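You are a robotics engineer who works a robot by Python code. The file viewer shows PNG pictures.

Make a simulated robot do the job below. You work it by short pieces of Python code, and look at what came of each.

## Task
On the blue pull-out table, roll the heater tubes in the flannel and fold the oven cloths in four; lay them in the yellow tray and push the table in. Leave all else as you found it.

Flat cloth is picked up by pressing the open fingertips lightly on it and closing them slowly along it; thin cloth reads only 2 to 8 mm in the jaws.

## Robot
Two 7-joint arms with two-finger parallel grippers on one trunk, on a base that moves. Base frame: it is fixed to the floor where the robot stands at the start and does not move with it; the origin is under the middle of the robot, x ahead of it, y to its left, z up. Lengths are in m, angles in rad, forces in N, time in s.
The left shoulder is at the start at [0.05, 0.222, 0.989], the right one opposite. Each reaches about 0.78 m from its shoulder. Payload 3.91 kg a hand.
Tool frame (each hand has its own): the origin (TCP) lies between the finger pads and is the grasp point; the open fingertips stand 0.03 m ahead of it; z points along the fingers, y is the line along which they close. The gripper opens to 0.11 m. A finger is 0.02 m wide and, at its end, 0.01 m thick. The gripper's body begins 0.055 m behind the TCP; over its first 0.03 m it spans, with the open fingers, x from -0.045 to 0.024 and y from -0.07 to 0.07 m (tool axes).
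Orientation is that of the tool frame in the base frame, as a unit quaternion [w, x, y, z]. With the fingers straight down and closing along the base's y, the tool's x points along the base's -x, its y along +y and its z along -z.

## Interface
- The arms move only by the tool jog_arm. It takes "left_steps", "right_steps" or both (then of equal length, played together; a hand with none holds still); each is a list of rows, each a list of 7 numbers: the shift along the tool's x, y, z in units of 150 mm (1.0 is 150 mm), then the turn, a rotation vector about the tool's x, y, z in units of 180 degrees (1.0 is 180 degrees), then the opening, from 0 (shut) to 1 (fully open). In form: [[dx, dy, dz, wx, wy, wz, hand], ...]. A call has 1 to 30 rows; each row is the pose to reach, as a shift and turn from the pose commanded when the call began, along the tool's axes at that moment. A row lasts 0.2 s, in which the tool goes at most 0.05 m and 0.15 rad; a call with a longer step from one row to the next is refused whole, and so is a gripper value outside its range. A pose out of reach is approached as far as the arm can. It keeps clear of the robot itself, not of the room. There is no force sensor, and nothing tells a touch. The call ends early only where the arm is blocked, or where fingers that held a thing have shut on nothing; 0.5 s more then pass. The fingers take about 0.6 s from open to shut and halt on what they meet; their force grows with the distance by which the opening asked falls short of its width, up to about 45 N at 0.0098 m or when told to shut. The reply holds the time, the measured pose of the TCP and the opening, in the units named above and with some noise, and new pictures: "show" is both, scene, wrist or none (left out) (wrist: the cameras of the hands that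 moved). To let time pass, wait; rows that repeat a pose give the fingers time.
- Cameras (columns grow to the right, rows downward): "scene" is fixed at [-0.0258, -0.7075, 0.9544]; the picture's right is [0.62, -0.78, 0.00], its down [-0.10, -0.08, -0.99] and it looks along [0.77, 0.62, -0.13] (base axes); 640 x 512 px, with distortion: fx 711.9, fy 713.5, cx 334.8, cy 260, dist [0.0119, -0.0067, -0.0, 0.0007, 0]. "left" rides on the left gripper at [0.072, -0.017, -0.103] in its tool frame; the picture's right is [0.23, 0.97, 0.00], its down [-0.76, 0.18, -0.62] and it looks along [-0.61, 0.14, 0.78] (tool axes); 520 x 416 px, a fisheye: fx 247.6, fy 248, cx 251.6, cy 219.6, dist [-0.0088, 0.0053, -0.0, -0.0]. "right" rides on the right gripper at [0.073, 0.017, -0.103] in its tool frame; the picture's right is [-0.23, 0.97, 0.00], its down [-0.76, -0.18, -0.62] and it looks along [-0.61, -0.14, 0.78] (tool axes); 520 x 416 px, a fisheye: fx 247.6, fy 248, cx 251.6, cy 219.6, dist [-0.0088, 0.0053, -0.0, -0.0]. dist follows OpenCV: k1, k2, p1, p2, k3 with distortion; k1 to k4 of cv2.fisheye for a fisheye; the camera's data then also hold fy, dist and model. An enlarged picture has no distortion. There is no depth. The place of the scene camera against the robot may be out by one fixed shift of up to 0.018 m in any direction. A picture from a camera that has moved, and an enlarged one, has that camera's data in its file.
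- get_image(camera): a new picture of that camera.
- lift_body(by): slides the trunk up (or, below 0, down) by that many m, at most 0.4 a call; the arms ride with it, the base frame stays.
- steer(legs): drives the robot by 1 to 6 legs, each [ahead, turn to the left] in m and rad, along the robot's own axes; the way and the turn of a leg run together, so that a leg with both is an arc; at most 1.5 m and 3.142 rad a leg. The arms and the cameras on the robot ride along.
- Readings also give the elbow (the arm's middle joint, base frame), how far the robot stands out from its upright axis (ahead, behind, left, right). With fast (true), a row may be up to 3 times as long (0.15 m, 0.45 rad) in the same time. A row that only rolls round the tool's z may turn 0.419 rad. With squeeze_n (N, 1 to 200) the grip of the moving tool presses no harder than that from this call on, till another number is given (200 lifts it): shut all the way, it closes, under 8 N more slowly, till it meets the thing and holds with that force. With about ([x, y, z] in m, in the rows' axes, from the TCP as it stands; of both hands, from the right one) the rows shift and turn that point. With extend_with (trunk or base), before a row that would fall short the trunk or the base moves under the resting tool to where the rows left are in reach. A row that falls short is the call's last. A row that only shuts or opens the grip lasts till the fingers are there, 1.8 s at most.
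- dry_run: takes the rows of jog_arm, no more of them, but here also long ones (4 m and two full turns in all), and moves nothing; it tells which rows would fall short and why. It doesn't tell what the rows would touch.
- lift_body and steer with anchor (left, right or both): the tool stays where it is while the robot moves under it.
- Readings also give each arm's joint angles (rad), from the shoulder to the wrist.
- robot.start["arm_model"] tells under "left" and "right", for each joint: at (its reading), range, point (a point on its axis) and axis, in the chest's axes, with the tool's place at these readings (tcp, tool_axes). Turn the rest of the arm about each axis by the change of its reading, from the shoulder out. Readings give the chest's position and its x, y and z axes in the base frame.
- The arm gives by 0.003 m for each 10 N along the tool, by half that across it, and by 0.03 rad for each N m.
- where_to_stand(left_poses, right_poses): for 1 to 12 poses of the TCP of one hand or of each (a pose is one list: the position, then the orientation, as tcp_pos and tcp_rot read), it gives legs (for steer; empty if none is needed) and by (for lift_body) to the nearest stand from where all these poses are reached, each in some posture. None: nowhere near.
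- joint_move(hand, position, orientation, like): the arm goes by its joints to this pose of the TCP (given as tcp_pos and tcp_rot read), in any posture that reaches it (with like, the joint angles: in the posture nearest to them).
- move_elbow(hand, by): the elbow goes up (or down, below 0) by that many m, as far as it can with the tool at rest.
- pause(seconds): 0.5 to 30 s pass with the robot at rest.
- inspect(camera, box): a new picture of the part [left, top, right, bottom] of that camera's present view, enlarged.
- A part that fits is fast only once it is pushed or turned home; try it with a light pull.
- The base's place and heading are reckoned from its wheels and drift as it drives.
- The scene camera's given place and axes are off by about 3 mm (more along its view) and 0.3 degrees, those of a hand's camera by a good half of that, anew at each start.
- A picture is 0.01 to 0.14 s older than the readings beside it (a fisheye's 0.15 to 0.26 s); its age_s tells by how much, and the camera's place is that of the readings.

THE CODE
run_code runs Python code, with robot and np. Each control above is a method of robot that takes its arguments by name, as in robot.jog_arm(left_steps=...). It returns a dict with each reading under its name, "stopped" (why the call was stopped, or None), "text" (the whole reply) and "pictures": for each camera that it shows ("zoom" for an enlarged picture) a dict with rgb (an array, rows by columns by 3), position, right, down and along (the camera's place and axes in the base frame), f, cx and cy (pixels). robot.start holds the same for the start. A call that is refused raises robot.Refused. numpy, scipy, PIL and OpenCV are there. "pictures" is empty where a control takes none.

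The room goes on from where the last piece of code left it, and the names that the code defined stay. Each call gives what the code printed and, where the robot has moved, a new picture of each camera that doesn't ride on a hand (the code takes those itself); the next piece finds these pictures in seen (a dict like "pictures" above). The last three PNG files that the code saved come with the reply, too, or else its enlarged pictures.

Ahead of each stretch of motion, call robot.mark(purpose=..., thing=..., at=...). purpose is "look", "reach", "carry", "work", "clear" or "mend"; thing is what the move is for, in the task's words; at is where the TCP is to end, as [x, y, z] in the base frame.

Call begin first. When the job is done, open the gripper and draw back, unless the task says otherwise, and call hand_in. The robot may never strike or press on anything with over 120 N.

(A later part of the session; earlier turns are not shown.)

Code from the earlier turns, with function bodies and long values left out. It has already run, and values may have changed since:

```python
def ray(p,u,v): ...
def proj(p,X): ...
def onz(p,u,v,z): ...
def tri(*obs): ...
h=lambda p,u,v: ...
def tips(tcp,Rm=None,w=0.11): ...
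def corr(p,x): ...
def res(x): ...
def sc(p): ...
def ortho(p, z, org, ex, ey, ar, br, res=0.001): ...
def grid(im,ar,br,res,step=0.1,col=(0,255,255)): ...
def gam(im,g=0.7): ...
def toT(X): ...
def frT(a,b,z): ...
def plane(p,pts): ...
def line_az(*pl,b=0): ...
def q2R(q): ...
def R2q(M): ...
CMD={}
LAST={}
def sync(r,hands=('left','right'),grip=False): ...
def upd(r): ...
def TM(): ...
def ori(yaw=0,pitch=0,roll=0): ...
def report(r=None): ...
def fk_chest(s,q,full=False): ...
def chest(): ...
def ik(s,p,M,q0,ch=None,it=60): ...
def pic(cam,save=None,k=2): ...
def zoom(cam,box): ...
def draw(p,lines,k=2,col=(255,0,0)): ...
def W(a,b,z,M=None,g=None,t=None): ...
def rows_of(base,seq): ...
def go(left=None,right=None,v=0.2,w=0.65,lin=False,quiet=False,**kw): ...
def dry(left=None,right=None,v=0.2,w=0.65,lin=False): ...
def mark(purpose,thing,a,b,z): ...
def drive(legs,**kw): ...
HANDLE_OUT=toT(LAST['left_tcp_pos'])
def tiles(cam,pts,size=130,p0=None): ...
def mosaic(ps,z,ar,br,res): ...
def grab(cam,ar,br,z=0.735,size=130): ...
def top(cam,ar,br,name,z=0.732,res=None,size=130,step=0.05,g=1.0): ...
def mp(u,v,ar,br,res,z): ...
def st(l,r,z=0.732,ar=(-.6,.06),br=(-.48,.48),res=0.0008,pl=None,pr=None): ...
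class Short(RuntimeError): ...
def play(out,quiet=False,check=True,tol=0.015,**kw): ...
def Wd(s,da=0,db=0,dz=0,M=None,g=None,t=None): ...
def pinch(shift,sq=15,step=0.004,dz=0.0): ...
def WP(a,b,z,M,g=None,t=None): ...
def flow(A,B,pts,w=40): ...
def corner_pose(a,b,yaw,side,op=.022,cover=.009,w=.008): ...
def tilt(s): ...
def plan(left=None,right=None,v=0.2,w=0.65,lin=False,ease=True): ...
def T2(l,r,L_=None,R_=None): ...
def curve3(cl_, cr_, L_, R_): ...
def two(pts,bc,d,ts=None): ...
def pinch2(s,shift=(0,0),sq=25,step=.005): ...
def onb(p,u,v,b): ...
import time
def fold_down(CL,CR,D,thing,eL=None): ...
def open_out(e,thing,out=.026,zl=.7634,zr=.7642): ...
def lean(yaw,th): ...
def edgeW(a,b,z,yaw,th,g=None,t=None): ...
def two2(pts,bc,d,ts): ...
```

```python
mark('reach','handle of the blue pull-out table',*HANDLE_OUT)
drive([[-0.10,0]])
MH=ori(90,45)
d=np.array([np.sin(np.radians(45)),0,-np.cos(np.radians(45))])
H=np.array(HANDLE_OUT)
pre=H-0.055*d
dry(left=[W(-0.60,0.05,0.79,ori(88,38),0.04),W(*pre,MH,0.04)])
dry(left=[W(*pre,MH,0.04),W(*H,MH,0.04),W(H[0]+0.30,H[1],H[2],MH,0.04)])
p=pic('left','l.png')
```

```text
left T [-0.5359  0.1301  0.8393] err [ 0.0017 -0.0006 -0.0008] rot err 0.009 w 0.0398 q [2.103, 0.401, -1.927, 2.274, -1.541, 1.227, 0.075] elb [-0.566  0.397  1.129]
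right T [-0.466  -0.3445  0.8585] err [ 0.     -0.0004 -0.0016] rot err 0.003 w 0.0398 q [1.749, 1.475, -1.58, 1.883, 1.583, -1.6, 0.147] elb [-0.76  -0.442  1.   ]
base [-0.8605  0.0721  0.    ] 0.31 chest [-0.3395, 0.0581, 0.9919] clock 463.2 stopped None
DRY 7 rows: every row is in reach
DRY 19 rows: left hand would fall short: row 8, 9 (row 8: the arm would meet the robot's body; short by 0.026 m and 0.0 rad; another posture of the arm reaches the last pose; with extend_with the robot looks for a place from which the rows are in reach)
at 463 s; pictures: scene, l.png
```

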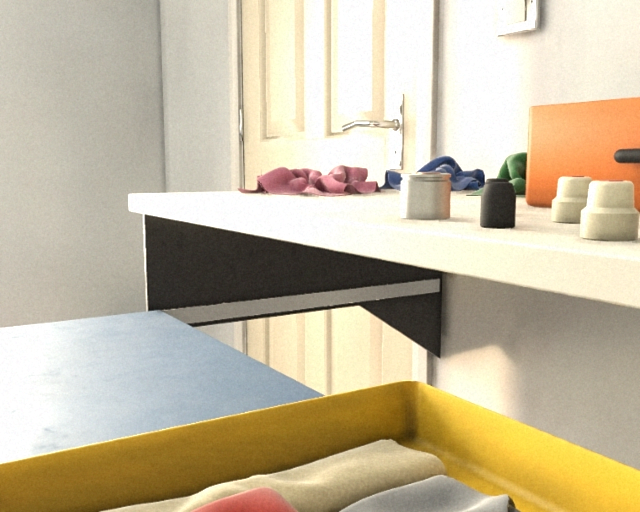

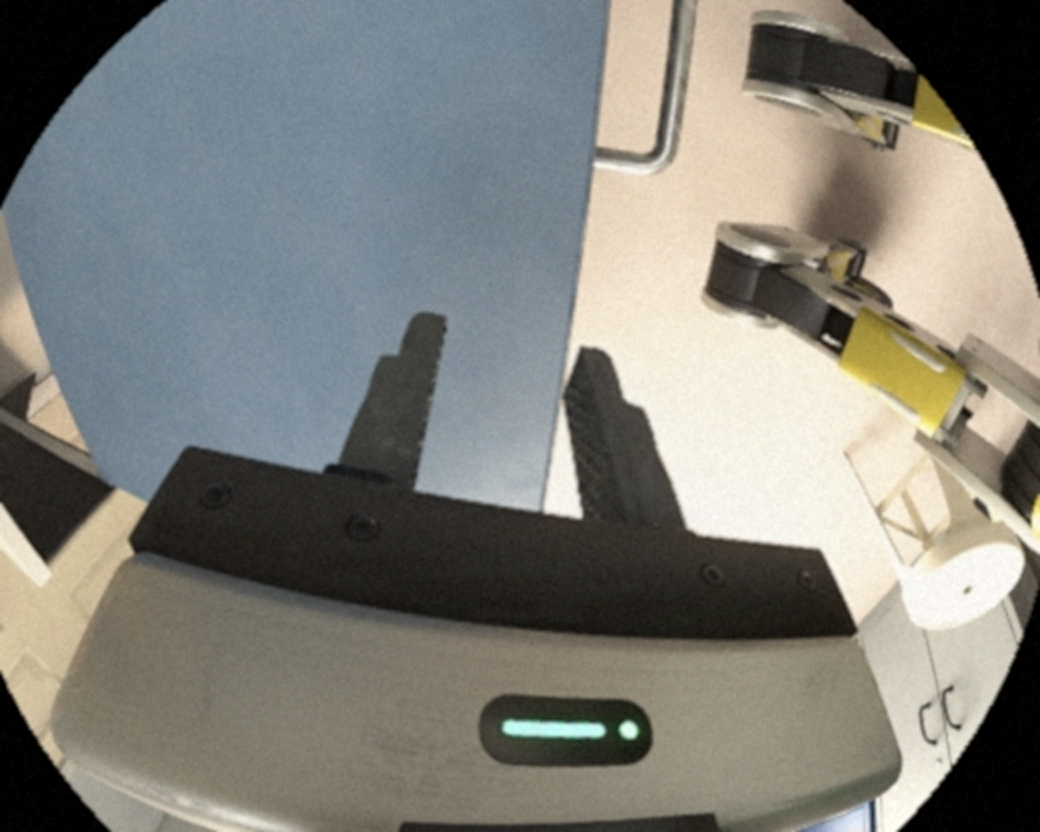

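```python
def test(pitch,bb,yaw=90,back=0.05):
    M=ori(yaw,pitch)
    d=np.array([np.sin(np.radians(pitch)),0,-np.cos(np.radians(pitch))])
    bar=np.array([-0.571,bb,0.685])
    Hh=bar-0.012*d
    pre=Hh-back*d
    print(pitch,bb,Hh.round(4),pre.round(4))
    dry(left=[W(-0.595,0.06,0.795,ori(88,pitch-6),0.04),W(*pre,M,0.04),W(*Hh,M,0.04)])
    dry(left=[W(-0.595,0.06,0.795,ori(88,pitch-6),0.04),W(*pre,M,0.04),W(*Hh,M,0.04),W(Hh[0]+0.30,Hh[1],Hh[2],M,0.04)])
for pt in (45,40,35,30):
    for bb in (0.0125,0.03):
        test(pt,bb)
p=pic('left','l.png')
for u,v in ((678,100),(668,158),(630,163),(690,10)):
    print(u,v,onz(*h(p,u/2,v/2),0.685))
```

```text
45 0.0125 [-0.5795  0.0125  0.6935] [-0.6148  0.0125  0.7288]
DRY 10 rows: left hand would fall short: row 8, 9, 10 (row 8: the arm would meet the robot's body; short by 0.023 m and 0.0 rad; another posture of the arm reaches the last pose; with extend_with the robot looks for a place from which the rows are in reach)
DRY 19 rows: left hand would fall short: row 8 (row 8: the arm would meet the robot's body; short by 0.027 m and 0.0 rad; another posture of the arm reaches the last pose; with extend_with the robot looks for a place from which the rows are in reach)
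45 0.03 [-0.5795  0.03    0.6935] [-0.6148  0.03    0.7288]
DRY 9 rows: left hand would fall short: row 7, 8, 9 (row 7: the arm would meet the robot's body; short by 0.024 m and 0.0 rad; another posture of the arm reaches the last pose; with extend_with the robot looks for a place from which the rows are in reach)
DRY 18 rows: left hand would fall short: row 7, 8 (row 7: the arm would meet the robot's body; short by 0.026 m and 0.0 rad; another posture of the arm reaches the last pose; with extend_with the robot looks for a place from which the rows are in reach)
40 0.0125 [-0.5787  0.0125  0.6942] [-0.6109  0.0125  0.7325]
DRY 9 rows: every row is in reach
DRY 18 rows: every row is in reach
40 0.03 [-0.5787  0.03    0.6942] [-0.6109  0.03    0.7325]
DRY 8 rows: every row is in reach
DRY 17 rows: every row is in reach
35 0.0125 [-0.5779  0.0125  0.6948] [-0.6066  0.0125  0.7358]
DRY 8 rows: every row is in reach
DRY 17 rows: every row is in reach
35 0.03 [-0.5779  0.03    0.6948] [-0.6066  0.03    0.7358]
DRY 8 rows: every row is in reach
DRY 17 rows: every row is in reach
30 0.0125 [-0.577   0.0125  0.6954] [-0.602   0.0125  0.7387]
DRY 8 rows: every row is in reach
DRY 17 rows: every row is in reach
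30 0.03 [-0.577   0.03    0.6954] [-0.602   0.03    0.7387]
DRY 8 rows: every row is in reach
DRY 17 rows: every row is in reach
678 100 [ 0.0863 -0.144   0.685 ]
668 158 [ 0.095  -0.1286  0.685 ]
630 163 [ 0.1076 -0.1329  0.685 ]
690 10 [ 0.0744 -0.1689  0.685 ]
at 463 s; pictures: scene, l.png
```

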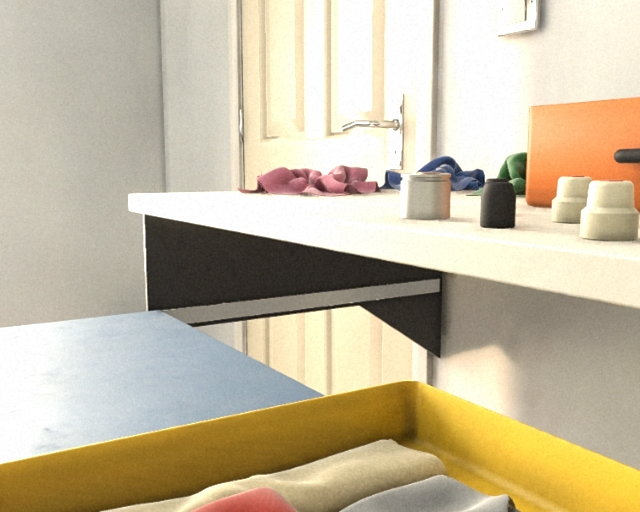

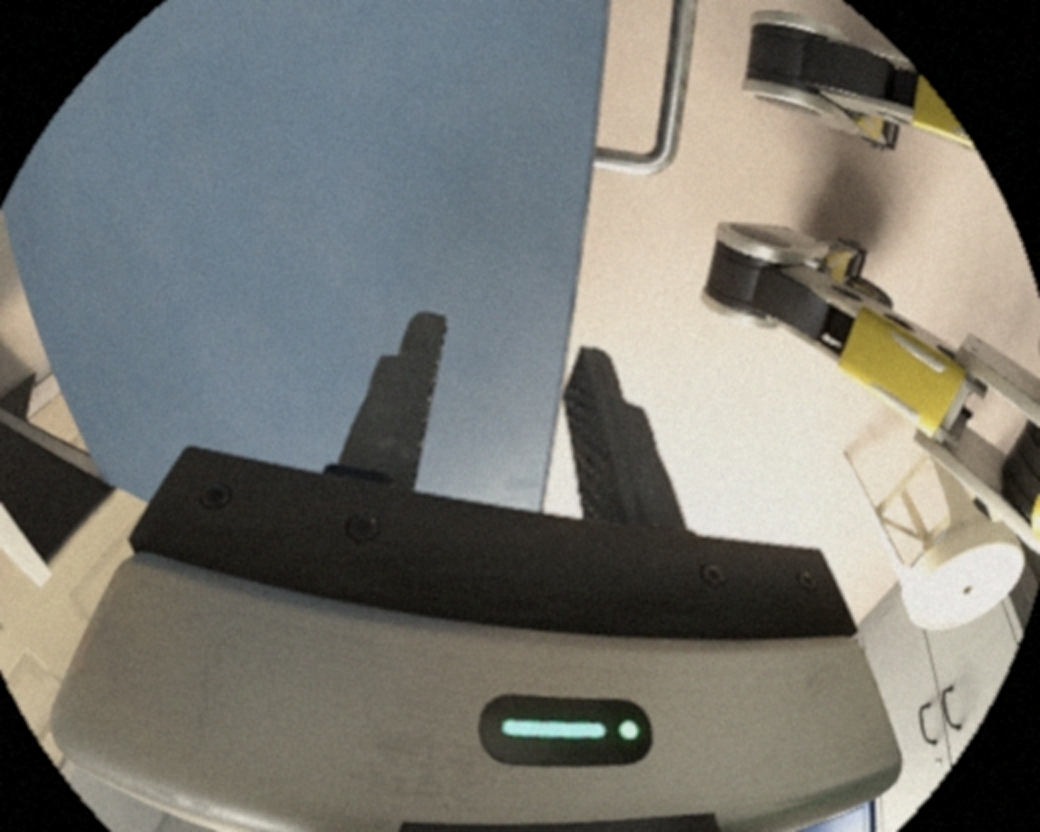

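```python
for u,v in ((678,100),(670,145),(630,163),(686,10),(600,157)):
    print('bar',u,v,toT(onz(*h(p,u/2,v/2),0.685)).round(4))
for u,v in ((607,10),(595,160),(577,300),(545,500)):
    print('edge',u,v,toT(onz(*h(p,u/2,v/2),0.730)).round(4))
z=zoom('left',[270,0,380,110])
```

```text
bar 678 100 [-0.3926  0.0191  0.685 ]
bar 670 145 [-0.39    0.0326  0.685 ]
bar 630 163 [-0.376   0.0365  0.685 ]
bar 686 10 [-0.3946 -0.0085  0.685 ]
bar 600 157 [-0.3651  0.0332  0.685 ]
edge 607 10 [-0.4013 -0.0016  0.73  ]
edge 595 160 [-0.3978  0.0375  0.73  ]
edge 577 300 [-0.3904  0.0738  0.73  ]
edge 545 500 [-0.3725  0.1296  0.73  ]
at 463 s; pictures: 1275_zoom.png
```

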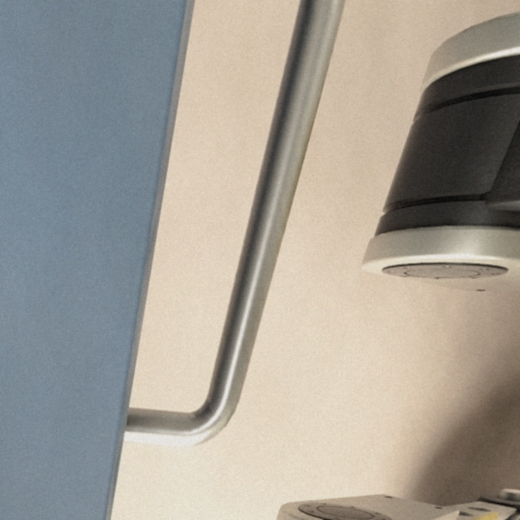

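```python
for u,v in ((678,100),(670,145),(630,163),(686,10),(600,157)):
    print('bar',u,v,toT(onz(*h(p,u,v),0.685)).round(4))
for u,v in ((607,10),(595,160),(577,300),(545,500)):
    print('edge',u,v,toT(onz(*h(p,u,v),0.730)).round(4))
for u,v in ((321,5),(278,180),(240,320),(222,390),(170,427),(130,424)):
    print('zbar',u,v,toT(onz(z,u,v,0.685)).round(4))
for u,v in ((190,5),(150,260),(110,510)):
    print('zedge',u,v,toT(onz(z,u,v,0.73)).round(4))
```

```text
bar 678 100 [-0.5724  0.0406  0.685 ]
bar 670 145 [-0.5716  0.0641  0.685 ]
bar 630 163 [-0.5536  0.077   0.685 ]
bar 686 10 [-0.5713 -0.0066  0.685 ]
bar 600 157 [-0.5387  0.0764  0.685 ]
edge 607 10 [-0.5392  0.0093  0.73  ]
edge 595 160 [-0.5404  0.0741  0.73  ]
edge 577 300 [-0.5403  0.1382  0.73  ]
edge 545 500 [-0.5393  0.2655  0.73  ]
zbar 321 5 [-0.5704 -0.0207  0.685 ]
zbar 278 180 [-0.5706  0.0112  0.685 ]
zbar 240 320 [-0.5696  0.0439  0.685 ]
zbar 222 390 [-0.5693  0.0635  0.685 ]
zbar 170 427 [-0.5536  0.0763  0.685 ]
zbar 130 424 [-0.5382  0.0765  0.685 ]
zedge 190 5 [-0.5399 -0.0081  0.73  ]
zedge 150 260 [-0.54    0.0344  0.73  ]
zedge 110 510 [-0.5399  0.0983  0.73  ]
at 463 s; pictures: none, as the robot has not moved
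```

```python
MH=ori(90,40)
d=np.array([np.sin(np.radians(40)),0,-np.cos(np.radians(40))])
H=np.array([-0.5712,0.0125,0.685])-0.016*d
pre=H-0.045*d
mark('reach','handle of the blue pull-out table',*H)
go(left=[W(-0.595,0.06,0.795,ori(88,34),0.034),W(*pre,MH,0.033),W(*H,MH,0.033,t=0.6)])
p=pic('left','l.png')
```

```text
left T [-0.5791  0.0126  0.6956] err [ 0.0024  0.0001 -0.0017] rot err 0.006 w 0.033 q [1.555, -0.279, -2.124, 2.039, -2.313, 1.641, 0.913] elb [-0.531  0.199  0.978]
right T [-0.4663 -0.3444  0.8584] err [-0.0003 -0.0003 -0.0017] rot err 0.003 w 0.0398 q [1.749, 1.475, -1.58, 1.885, 1.581, -1.597, 0.147] elb [-0.76  -0.442  1.001]
base [-0.8611  0.072   0.    ] 0.31 chest [-0.3399, 0.0582, 0.9928] clock 465.6 stopped None
at 466 s; pictures: scene, l.png
```

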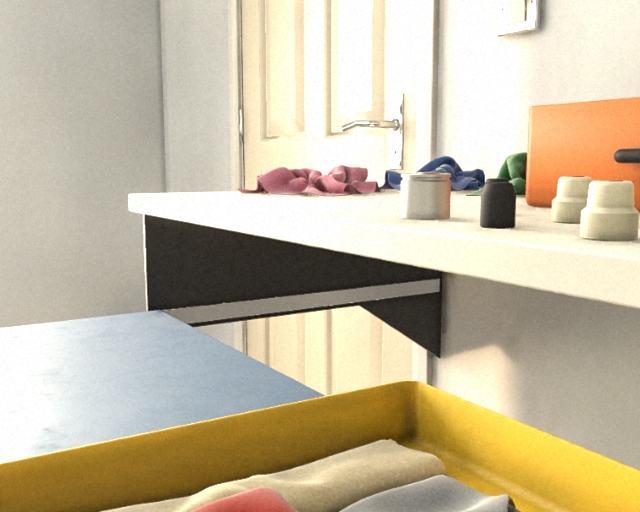

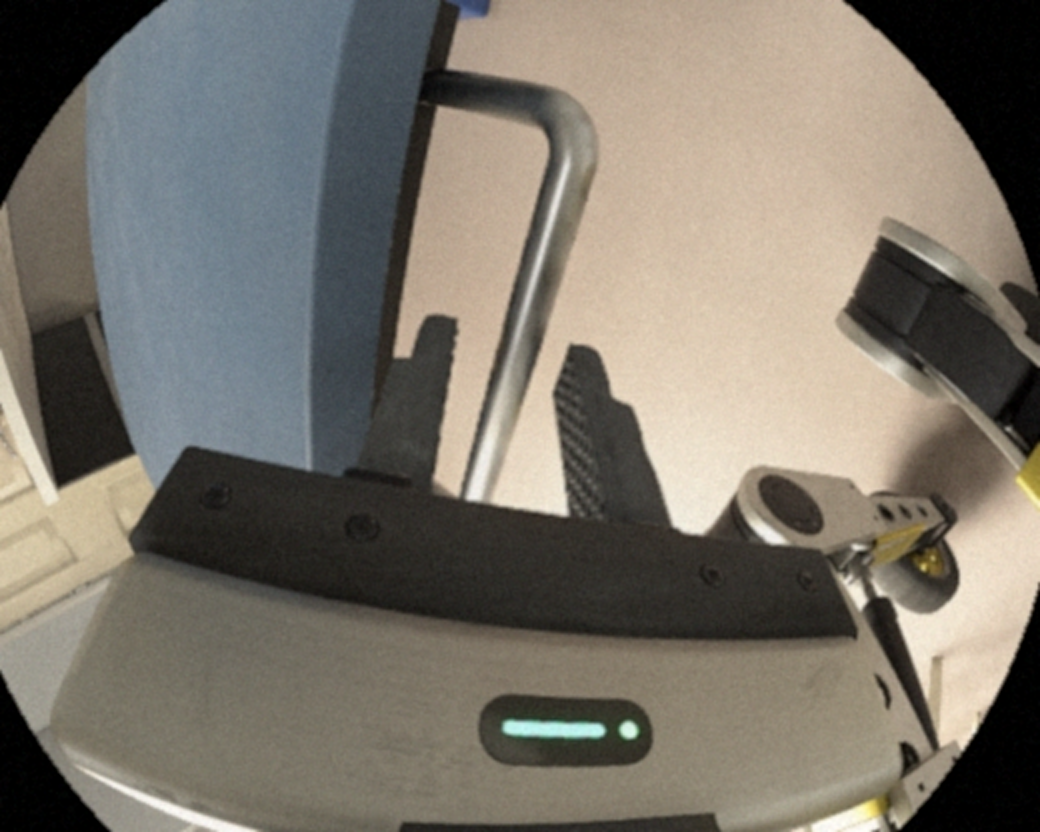

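```python
x=toT(CMD['left'][0])
mark('work','blue pull-out table',x[0]+0.30,x[1],x[2])
go(left=[Wd('left',0,0,0,None,0.0,t=0.2)],squeeze_n=25)
dry(left=[Wd('left',0.30,0,0)])
dry(left=[Wd('left',0.34,0,0)])
```

```text
left T [-0.5795  0.0127  0.6954] err [ 0.002   0.0002 -0.0019] rot err 0.006 w 0.0119 q [1.553, -0.279, -2.126, 2.039, -2.313, 1.641, 0.916] elb [-0.531  0.199  0.978]
right T [-0.4663 -0.3444  0.8585] err [-0.0003 -0.0003 -0.0016] rot err 0.003 w 0.0398 q [1.749, 1.475, -1.58, 1.885, 1.581, -1.597, 0.147] elb [-0.76  -0.442  1.001]
base [-0.8611  0.0721  0.    ] 0.31 chest [-0.3399, 0.0583, 0.9928] clock 466.7 stopped None
DRY 9 rows: every row is in reach
DRY 10 rows: every row is in reach
at 467 s; pictures: scene
```

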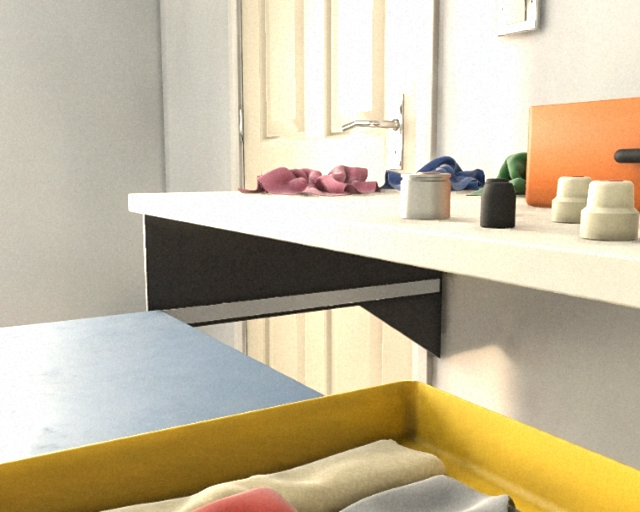

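```python
x=toT(CMD['left'][0])
mark('work','blue pull-out table',x[0]+0.32,x[1],x[2])
go(left=[Wd('left',0.012,0,0,t=0.4),Wd('left',0.305,0,0),Wd('left',0.32,0,0,t=0.4)],v=0.11,lin=True,tol=0.02)
p=pic('right','r.png')
```

```text
left T [-0.2654  0.0127  0.6952] err [-0.0039  0.0002 -0.0021] rot err 0.014 w 0.0119 q [1.518, -0.164, -2.112, 0.984, -2.091, 0.925, -0.037] elb [-0.522  0.233  0.967]
right T [-0.4666 -0.3443  0.8588] err [-0.0006 -0.0002 -0.0013] rot err 0.003 w 0.0398 q [1.749, 1.475, -1.58, 1.883, 1.581, -1.6, 0.147] elb [-0.76  -0.442  1.001]
base [-0.8611  0.072   0.    ] 0.31 chest [-0.3402, 0.0585, 0.992] clock 470.7 stopped None
at 471 s; pictures: scene, r.png
```

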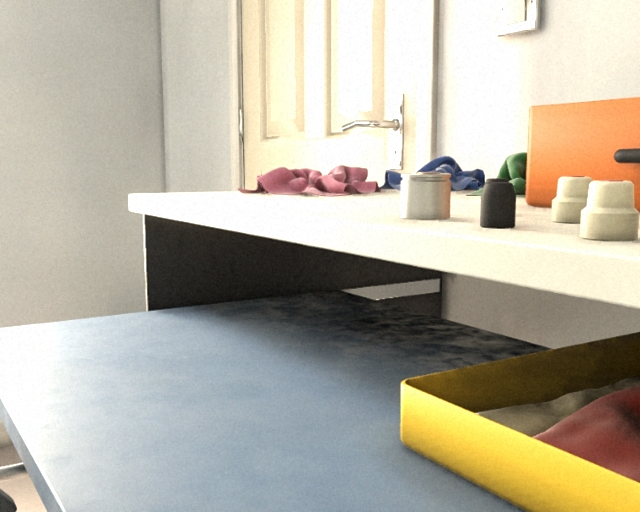

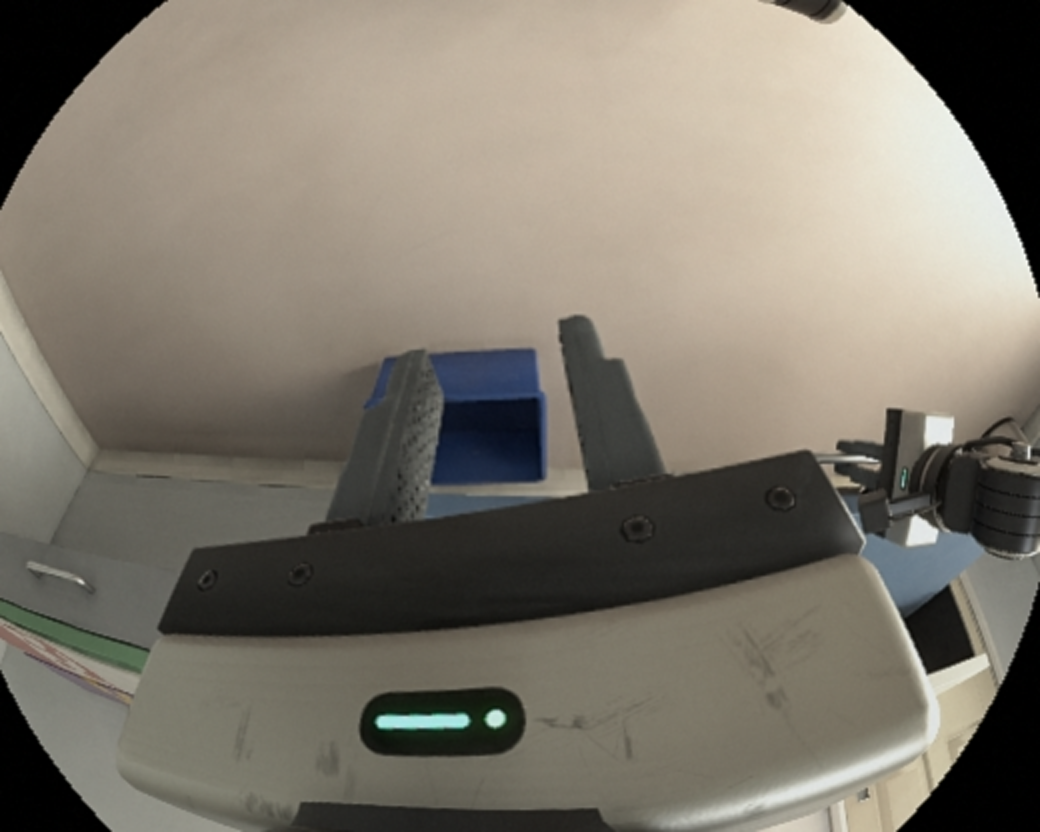

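```python
for u,v in ((440,351),(535,350),(385,358)):
    print('bin foot',toT(onz(*h(p,u,v),0.0)).round(3))
print([l for l in LAST['text'].split('\n') if 'stands out' in l])
```

```text
bin foot [ 0.151 -0.478  0.   ]
bin foot [ 0.139 -0.252  0.   ]
bin foot [ 0.175 -0.616  0.   ]
Traceback (most recent call last):
  File "code167", line 3, in <module>
    print([l for l in LAST['text'].split('\n') if 'stands out' in l])
                      ~~~~^^^^^^^^
KeyError: 'text'
at 471 s; pictures: none, as the robot has not moved
```

```python
mark('work','blue pull-out table',-0.0395,0.0125,0.696)
drive([[0.20,0]],anchor='left')
x=toT(CMD['left'][0]); print(x)
dry(left=[W(-0.034,x[1],x[2])])
```

```text
left T [-0.2597  0.013   0.6952] err [ 0.0018  0.0005 -0.0021] rot err 0.011 w 0.0119 q [1.639, -0.131, -2.138, 1.808, -2.304, 1.335, 0.635] elb [-0.315  0.246  1.   ]
right T [-0.2576 -0.3408  0.8583] err [-0.0008 -0.0003  0.    ] rot err 0.004 w 0.0398 q [1.752, 1.473, -1.578, 1.883, 1.583, -1.604, 0.147] elb [-0.551 -0.44   0.999]
base [-0.6562  0.0758  0.    ] 0.48 chest [-0.1444, -0.0069, 0.9906] clock 475.4 stopped None
[-0.2615  0.0125  0.6973]
DRY 7 rows: every row is in reach
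at 475 s; pictures: scene
```

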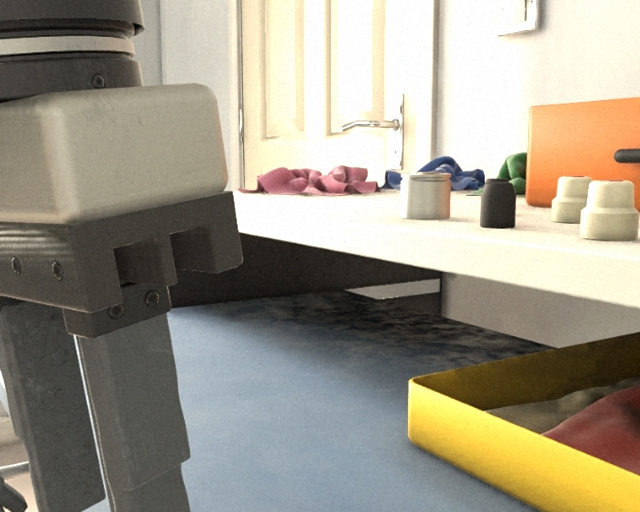

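```python
x=toT(CMD['left'][0])
mark('work','blue pull-out table',-0.0395,x[1],x[2])
go(left=[Wd('left',0.012,0,0,t=0.4),W(-0.062,x[1],x[2]),W(-0.044,x[1],x[2],t=0.4),W(-0.0335,x[1],x[2],t=0.6)],v=0.11,lin=True,tol=0.02)
p=pic('left','l.png')
```

```text
left T [-0.0405  0.0133  0.6951] err [-0.007   0.0008 -0.0022] rot err 0.024 w 0.0119 q [1.475, -0.209, -2.077, 0.817, -2.028, 0.89, -0.185] elb [-0.322  0.222  0.953]
right T [-0.2588 -0.3401  0.8596] err [-0.0019  0.0004  0.0013] rot err 0.005 w 0.0398 q [1.752, 1.473, -1.578, 1.883, 1.583, -1.604, 0.147] elb [-0.551 -0.44   0.999]
base [-0.6564  0.0759  0.    ] 0.48 chest [-0.1458, -0.0057, 0.9908] clock 478.8 stopped None
at 479 s; pictures: scene, l.png
```

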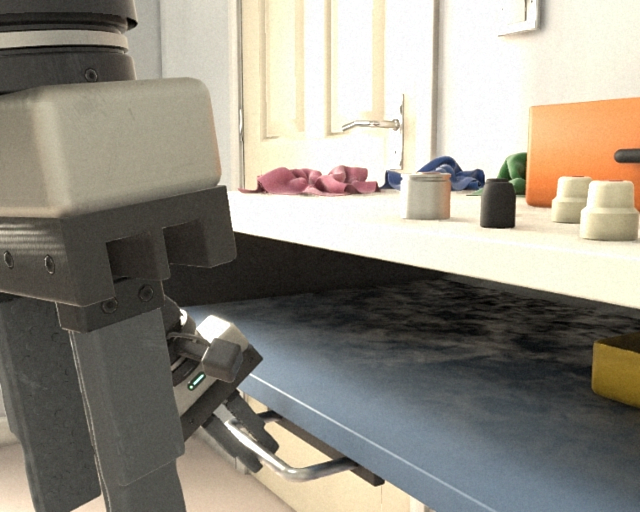

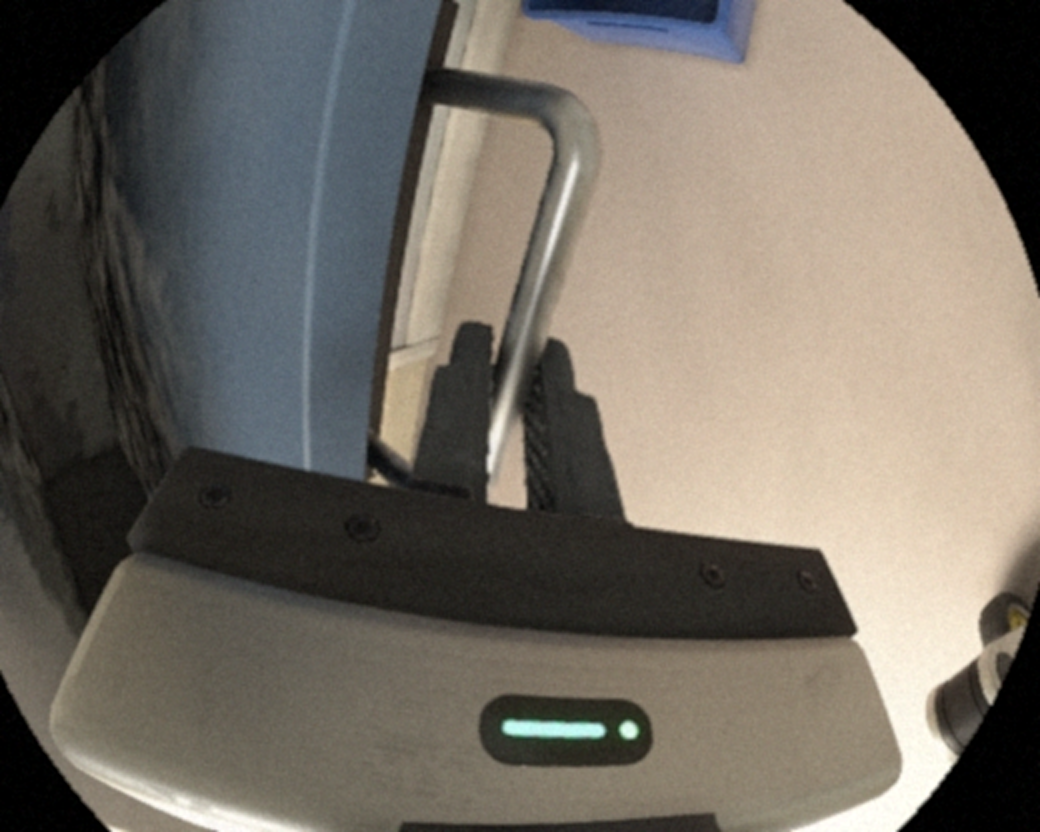

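```python
from PIL import Image
a0=robot.start['pictures']['scene']['rgb']; a1=robot.get_image(camera='scene')['pictures']['scene']['rgb']
box=(240,300,640,512)
im=Image.new('RGB',(1200,1272))
im.paste(Image.fromarray(np.asarray(a0,dtype=np.uint8)).crop(box).resize((1200,636),Image.LANCZOS),(0,0))
im.paste(Image.fromarray(np.asarray(a1,dtype=np.uint8)).crop(box).resize((1200,636),Image.LANCZOS),(0,636))
im.save('cmp.png')
g0=np.asarray(a0,float).mean(2); g1=np.asarray(a1,float).mean(2)
for u in (300,340,380,420,460):
    v=int(372+(u-250)*0.575)
    s0=g0[v-14:v+15,u-1:u+2].mean(1); s1=g1[v-14:v+15,u-1:u+2].mean(1)
    print(u,v-14+np.argmax(s0),v-14+np.argmax(s1))
```

```text
300 402 402
340 425 424
380 447 447
420 470 469
460 492 492
at 479 s; pictures: cmp.png
```

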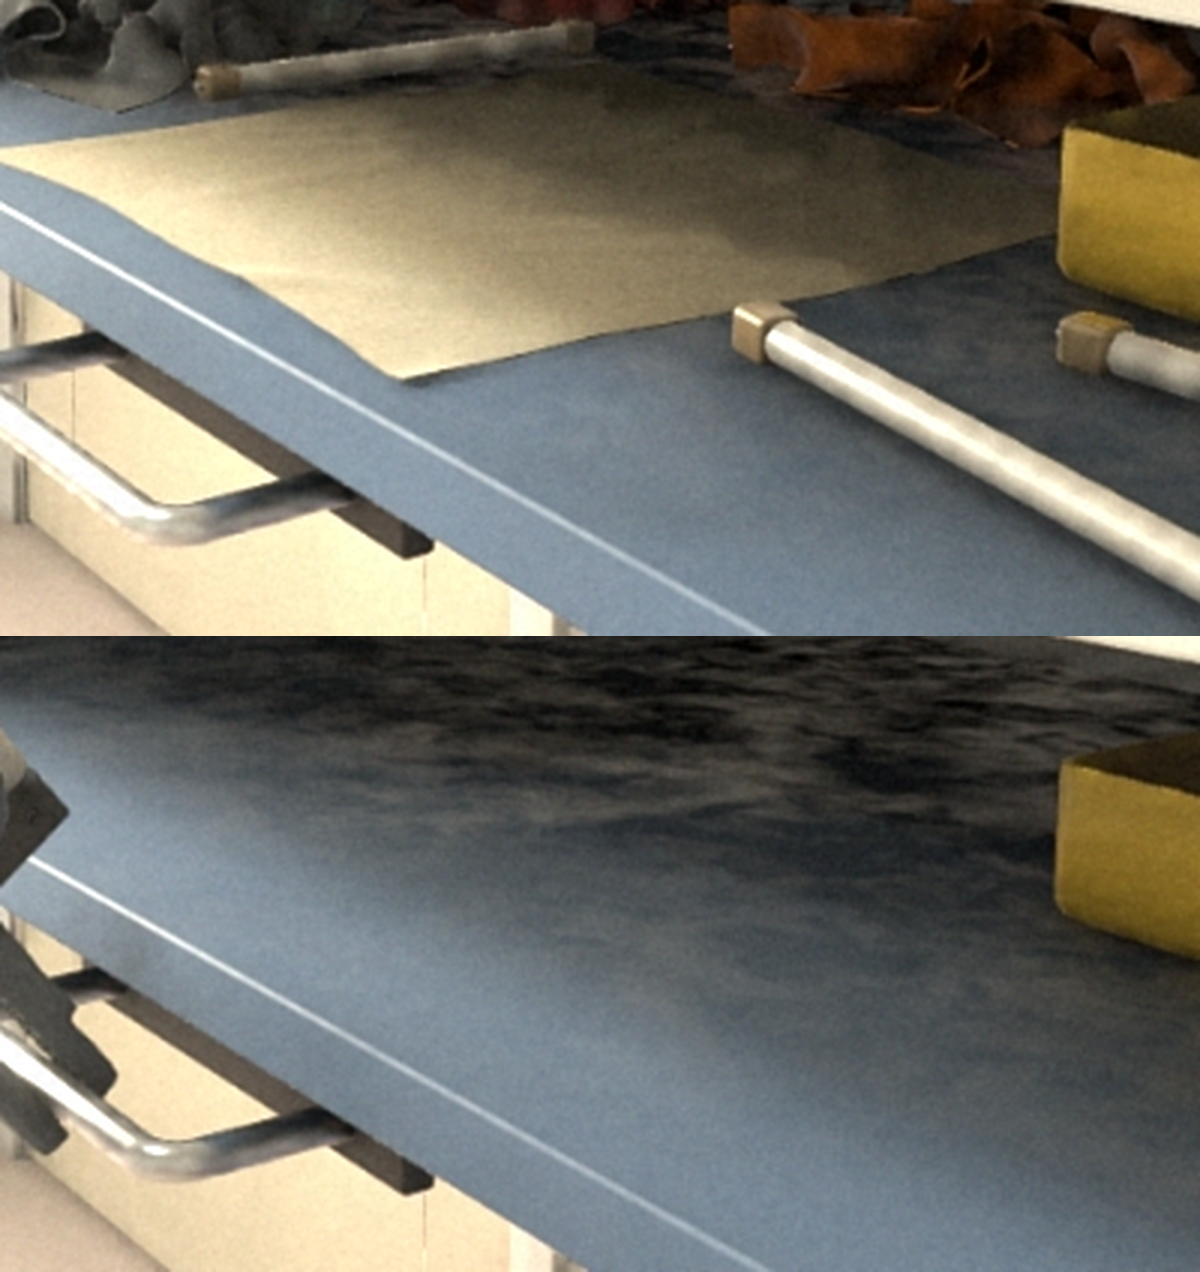

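```python
x=toT(CMD['left'][0])
Hc=np.array([-0.0418,x[1],x[2]])
end=(-0.24,0.10,0.83)
mark('clear','blue pull-out table',*end)
go(left=[W(*Hc,None,0.0,t=0.2),W(*Hc,None,0.032,t=0.4)],squeeze_n=200,quiet=False)
go(left=[W(*(Hc-0.05*d),MH,0.034,t=0.6),W(*end,ori(85,30),0.08)])
p=pic('left','l.png')
```

```text
left T [-0.04    0.0143  0.6929] err [ 0.0018  0.0018 -0.0044] rot err 0.012 w 0.0319 q [1.478, -0.201, -2.087, 0.841, -2.051, 0.883, -0.159] elb [-0.321  0.225  0.954]
right T [-0.2575 -0.3406  0.8586] err [-0.0006 -0.0001  0.0003] rot err 0.004 w 0.0398 q [1.752, 1.473, -1.576, 1.883, 1.583, -1.604, 0.147] elb [-0.551 -0.44   0.999]
base [-0.6562  0.0758  0.    ] 0.48 chest [-0.1443, -0.0067, 0.9907] clock 479.9 stopped None
left T [-0.237   0.1013  0.8276] err [ 0.003   0.0013 -0.0024] rot err 0.008 w 0.0799 q [1.995, 0.29, -1.967, 2.044, -1.857, 1.236, 0.155] elb [-0.34   0.368  1.102]
right T [-0.2576 -0.3407  0.8585] err [-0.0007 -0.0001  0.0002] rot err 0.004 w 0.0398 q [1.754, 1.473, -1.576, 1.881, 1.585, -1.606, 0.147] elb [-0.551 -0.44   0.999]
base [-0.6562  0.0758  0.    ] 0.48 chest [-0.1444, -0.0067, 0.9898] clock 482.4 stopped None
at 482 s; pictures: scene, l.png
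```

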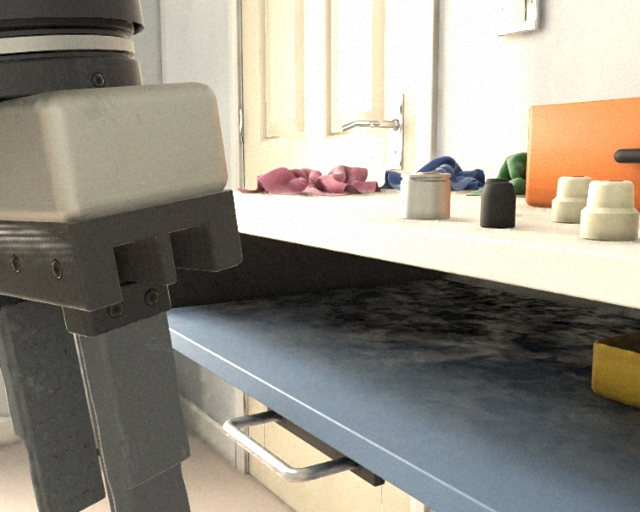

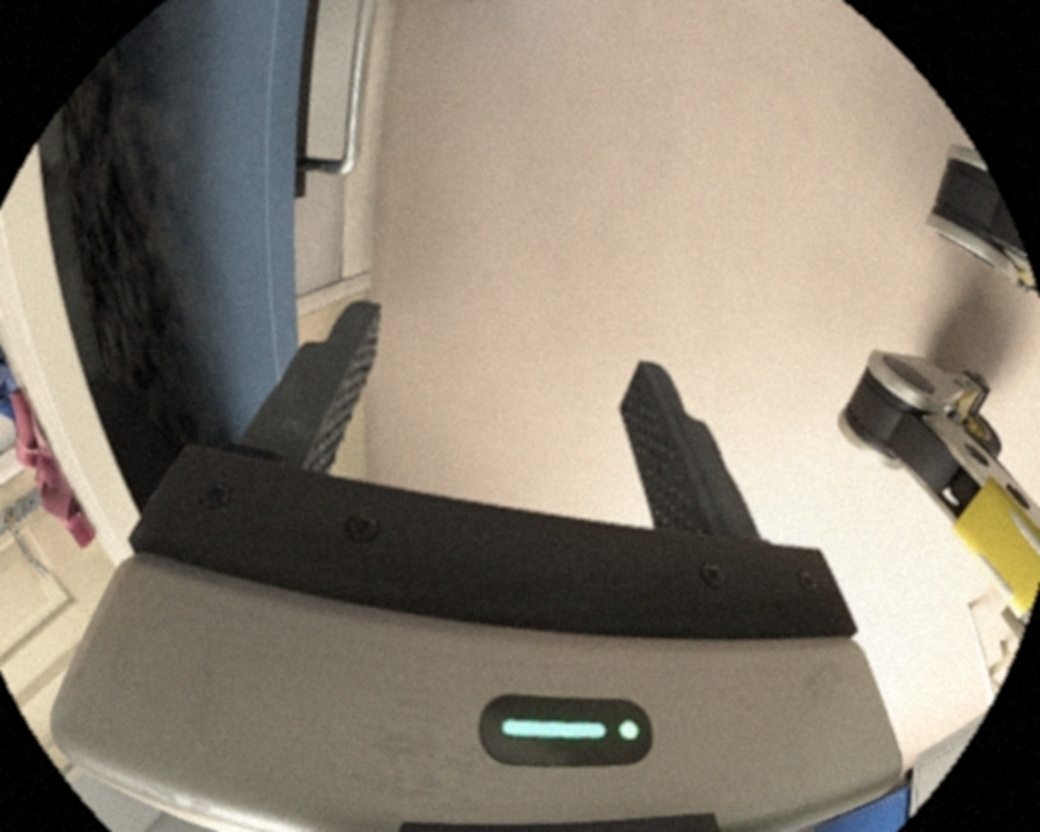

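```python
a1=robot.get_image(camera='scene')['pictures']['scene']['rgb']
g1=np.asarray(a1,float).mean(2)
for u in (300,340,380,420,460):
    v=int(372+(u-250)*0.575)
    s0=g0[v-14:v+15,u-1:u+2].mean(1); s1=g1[v-14:v+15,u-1:u+2].mean(1)
    print(u,v-14+np.argmax(s0),v-14+np.argmax(s1))
im=Image.new('RGB',(1280,512))
im.paste(Image.fromarray(np.asarray(a0,dtype=np.uint8)),(0,0)); im.paste(Image.fromarray(np.asarray(a1,dtype=np.uint8)),(640,0)); im.save('cmp.png')
p=pic('right','r.png')
```

```text
300 402 402
340 425 425
380 447 447
420 470 470
460 492 492
at 482 s; pictures: cmp.png, r.png
```

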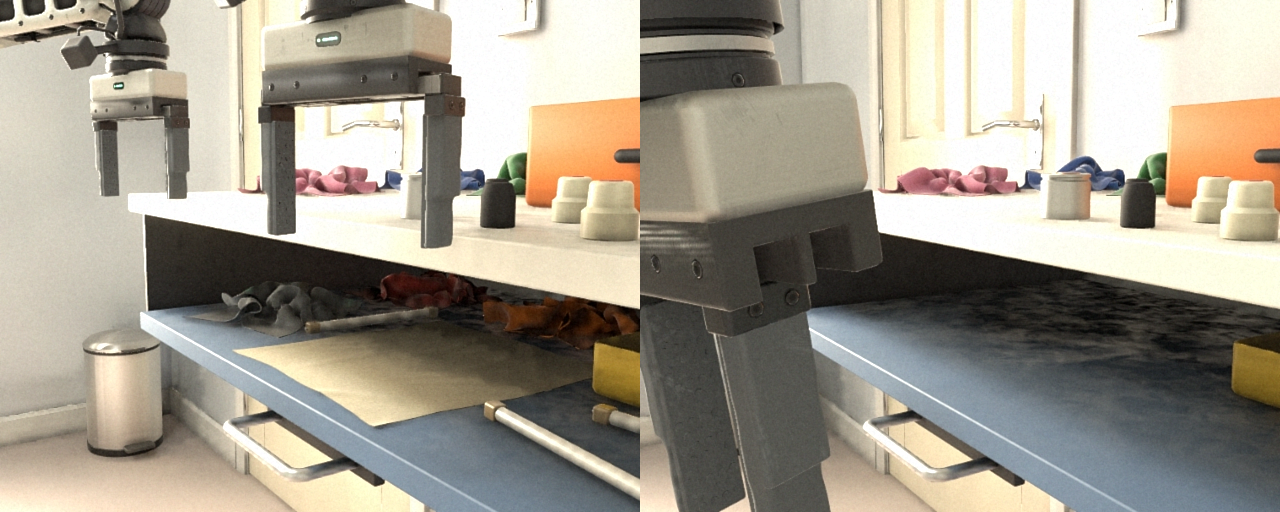

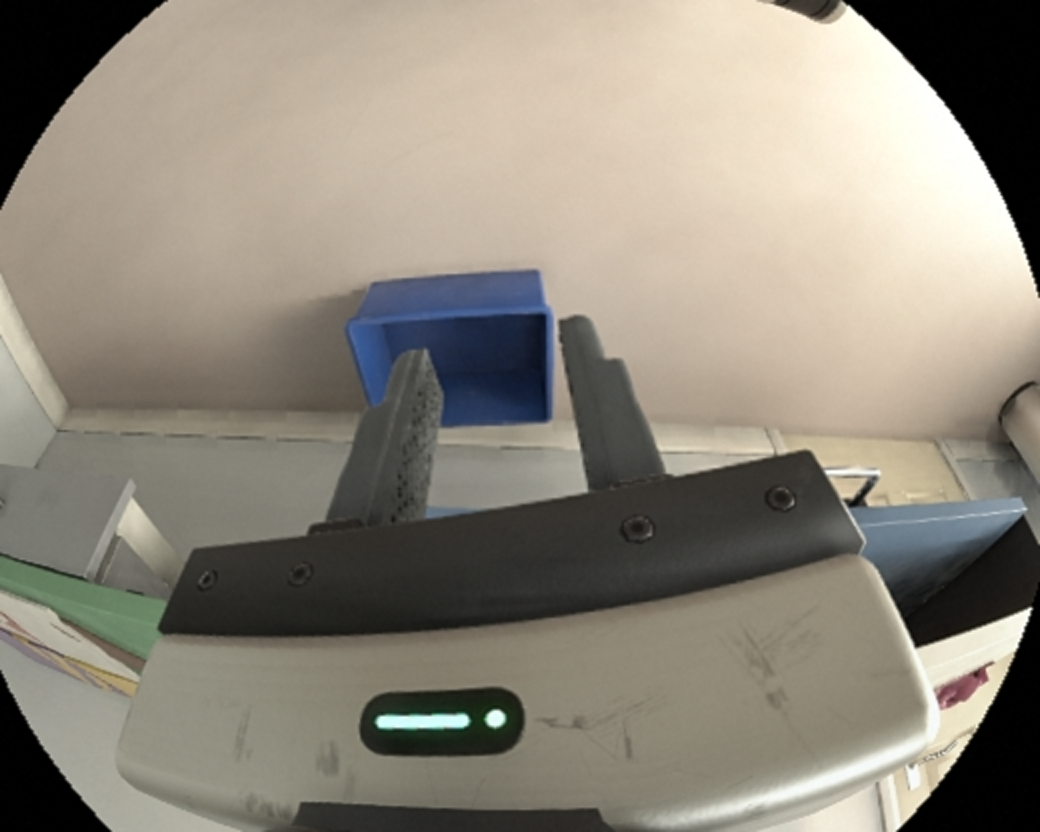

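Request:
hand_in()

```text
Handed in.
```

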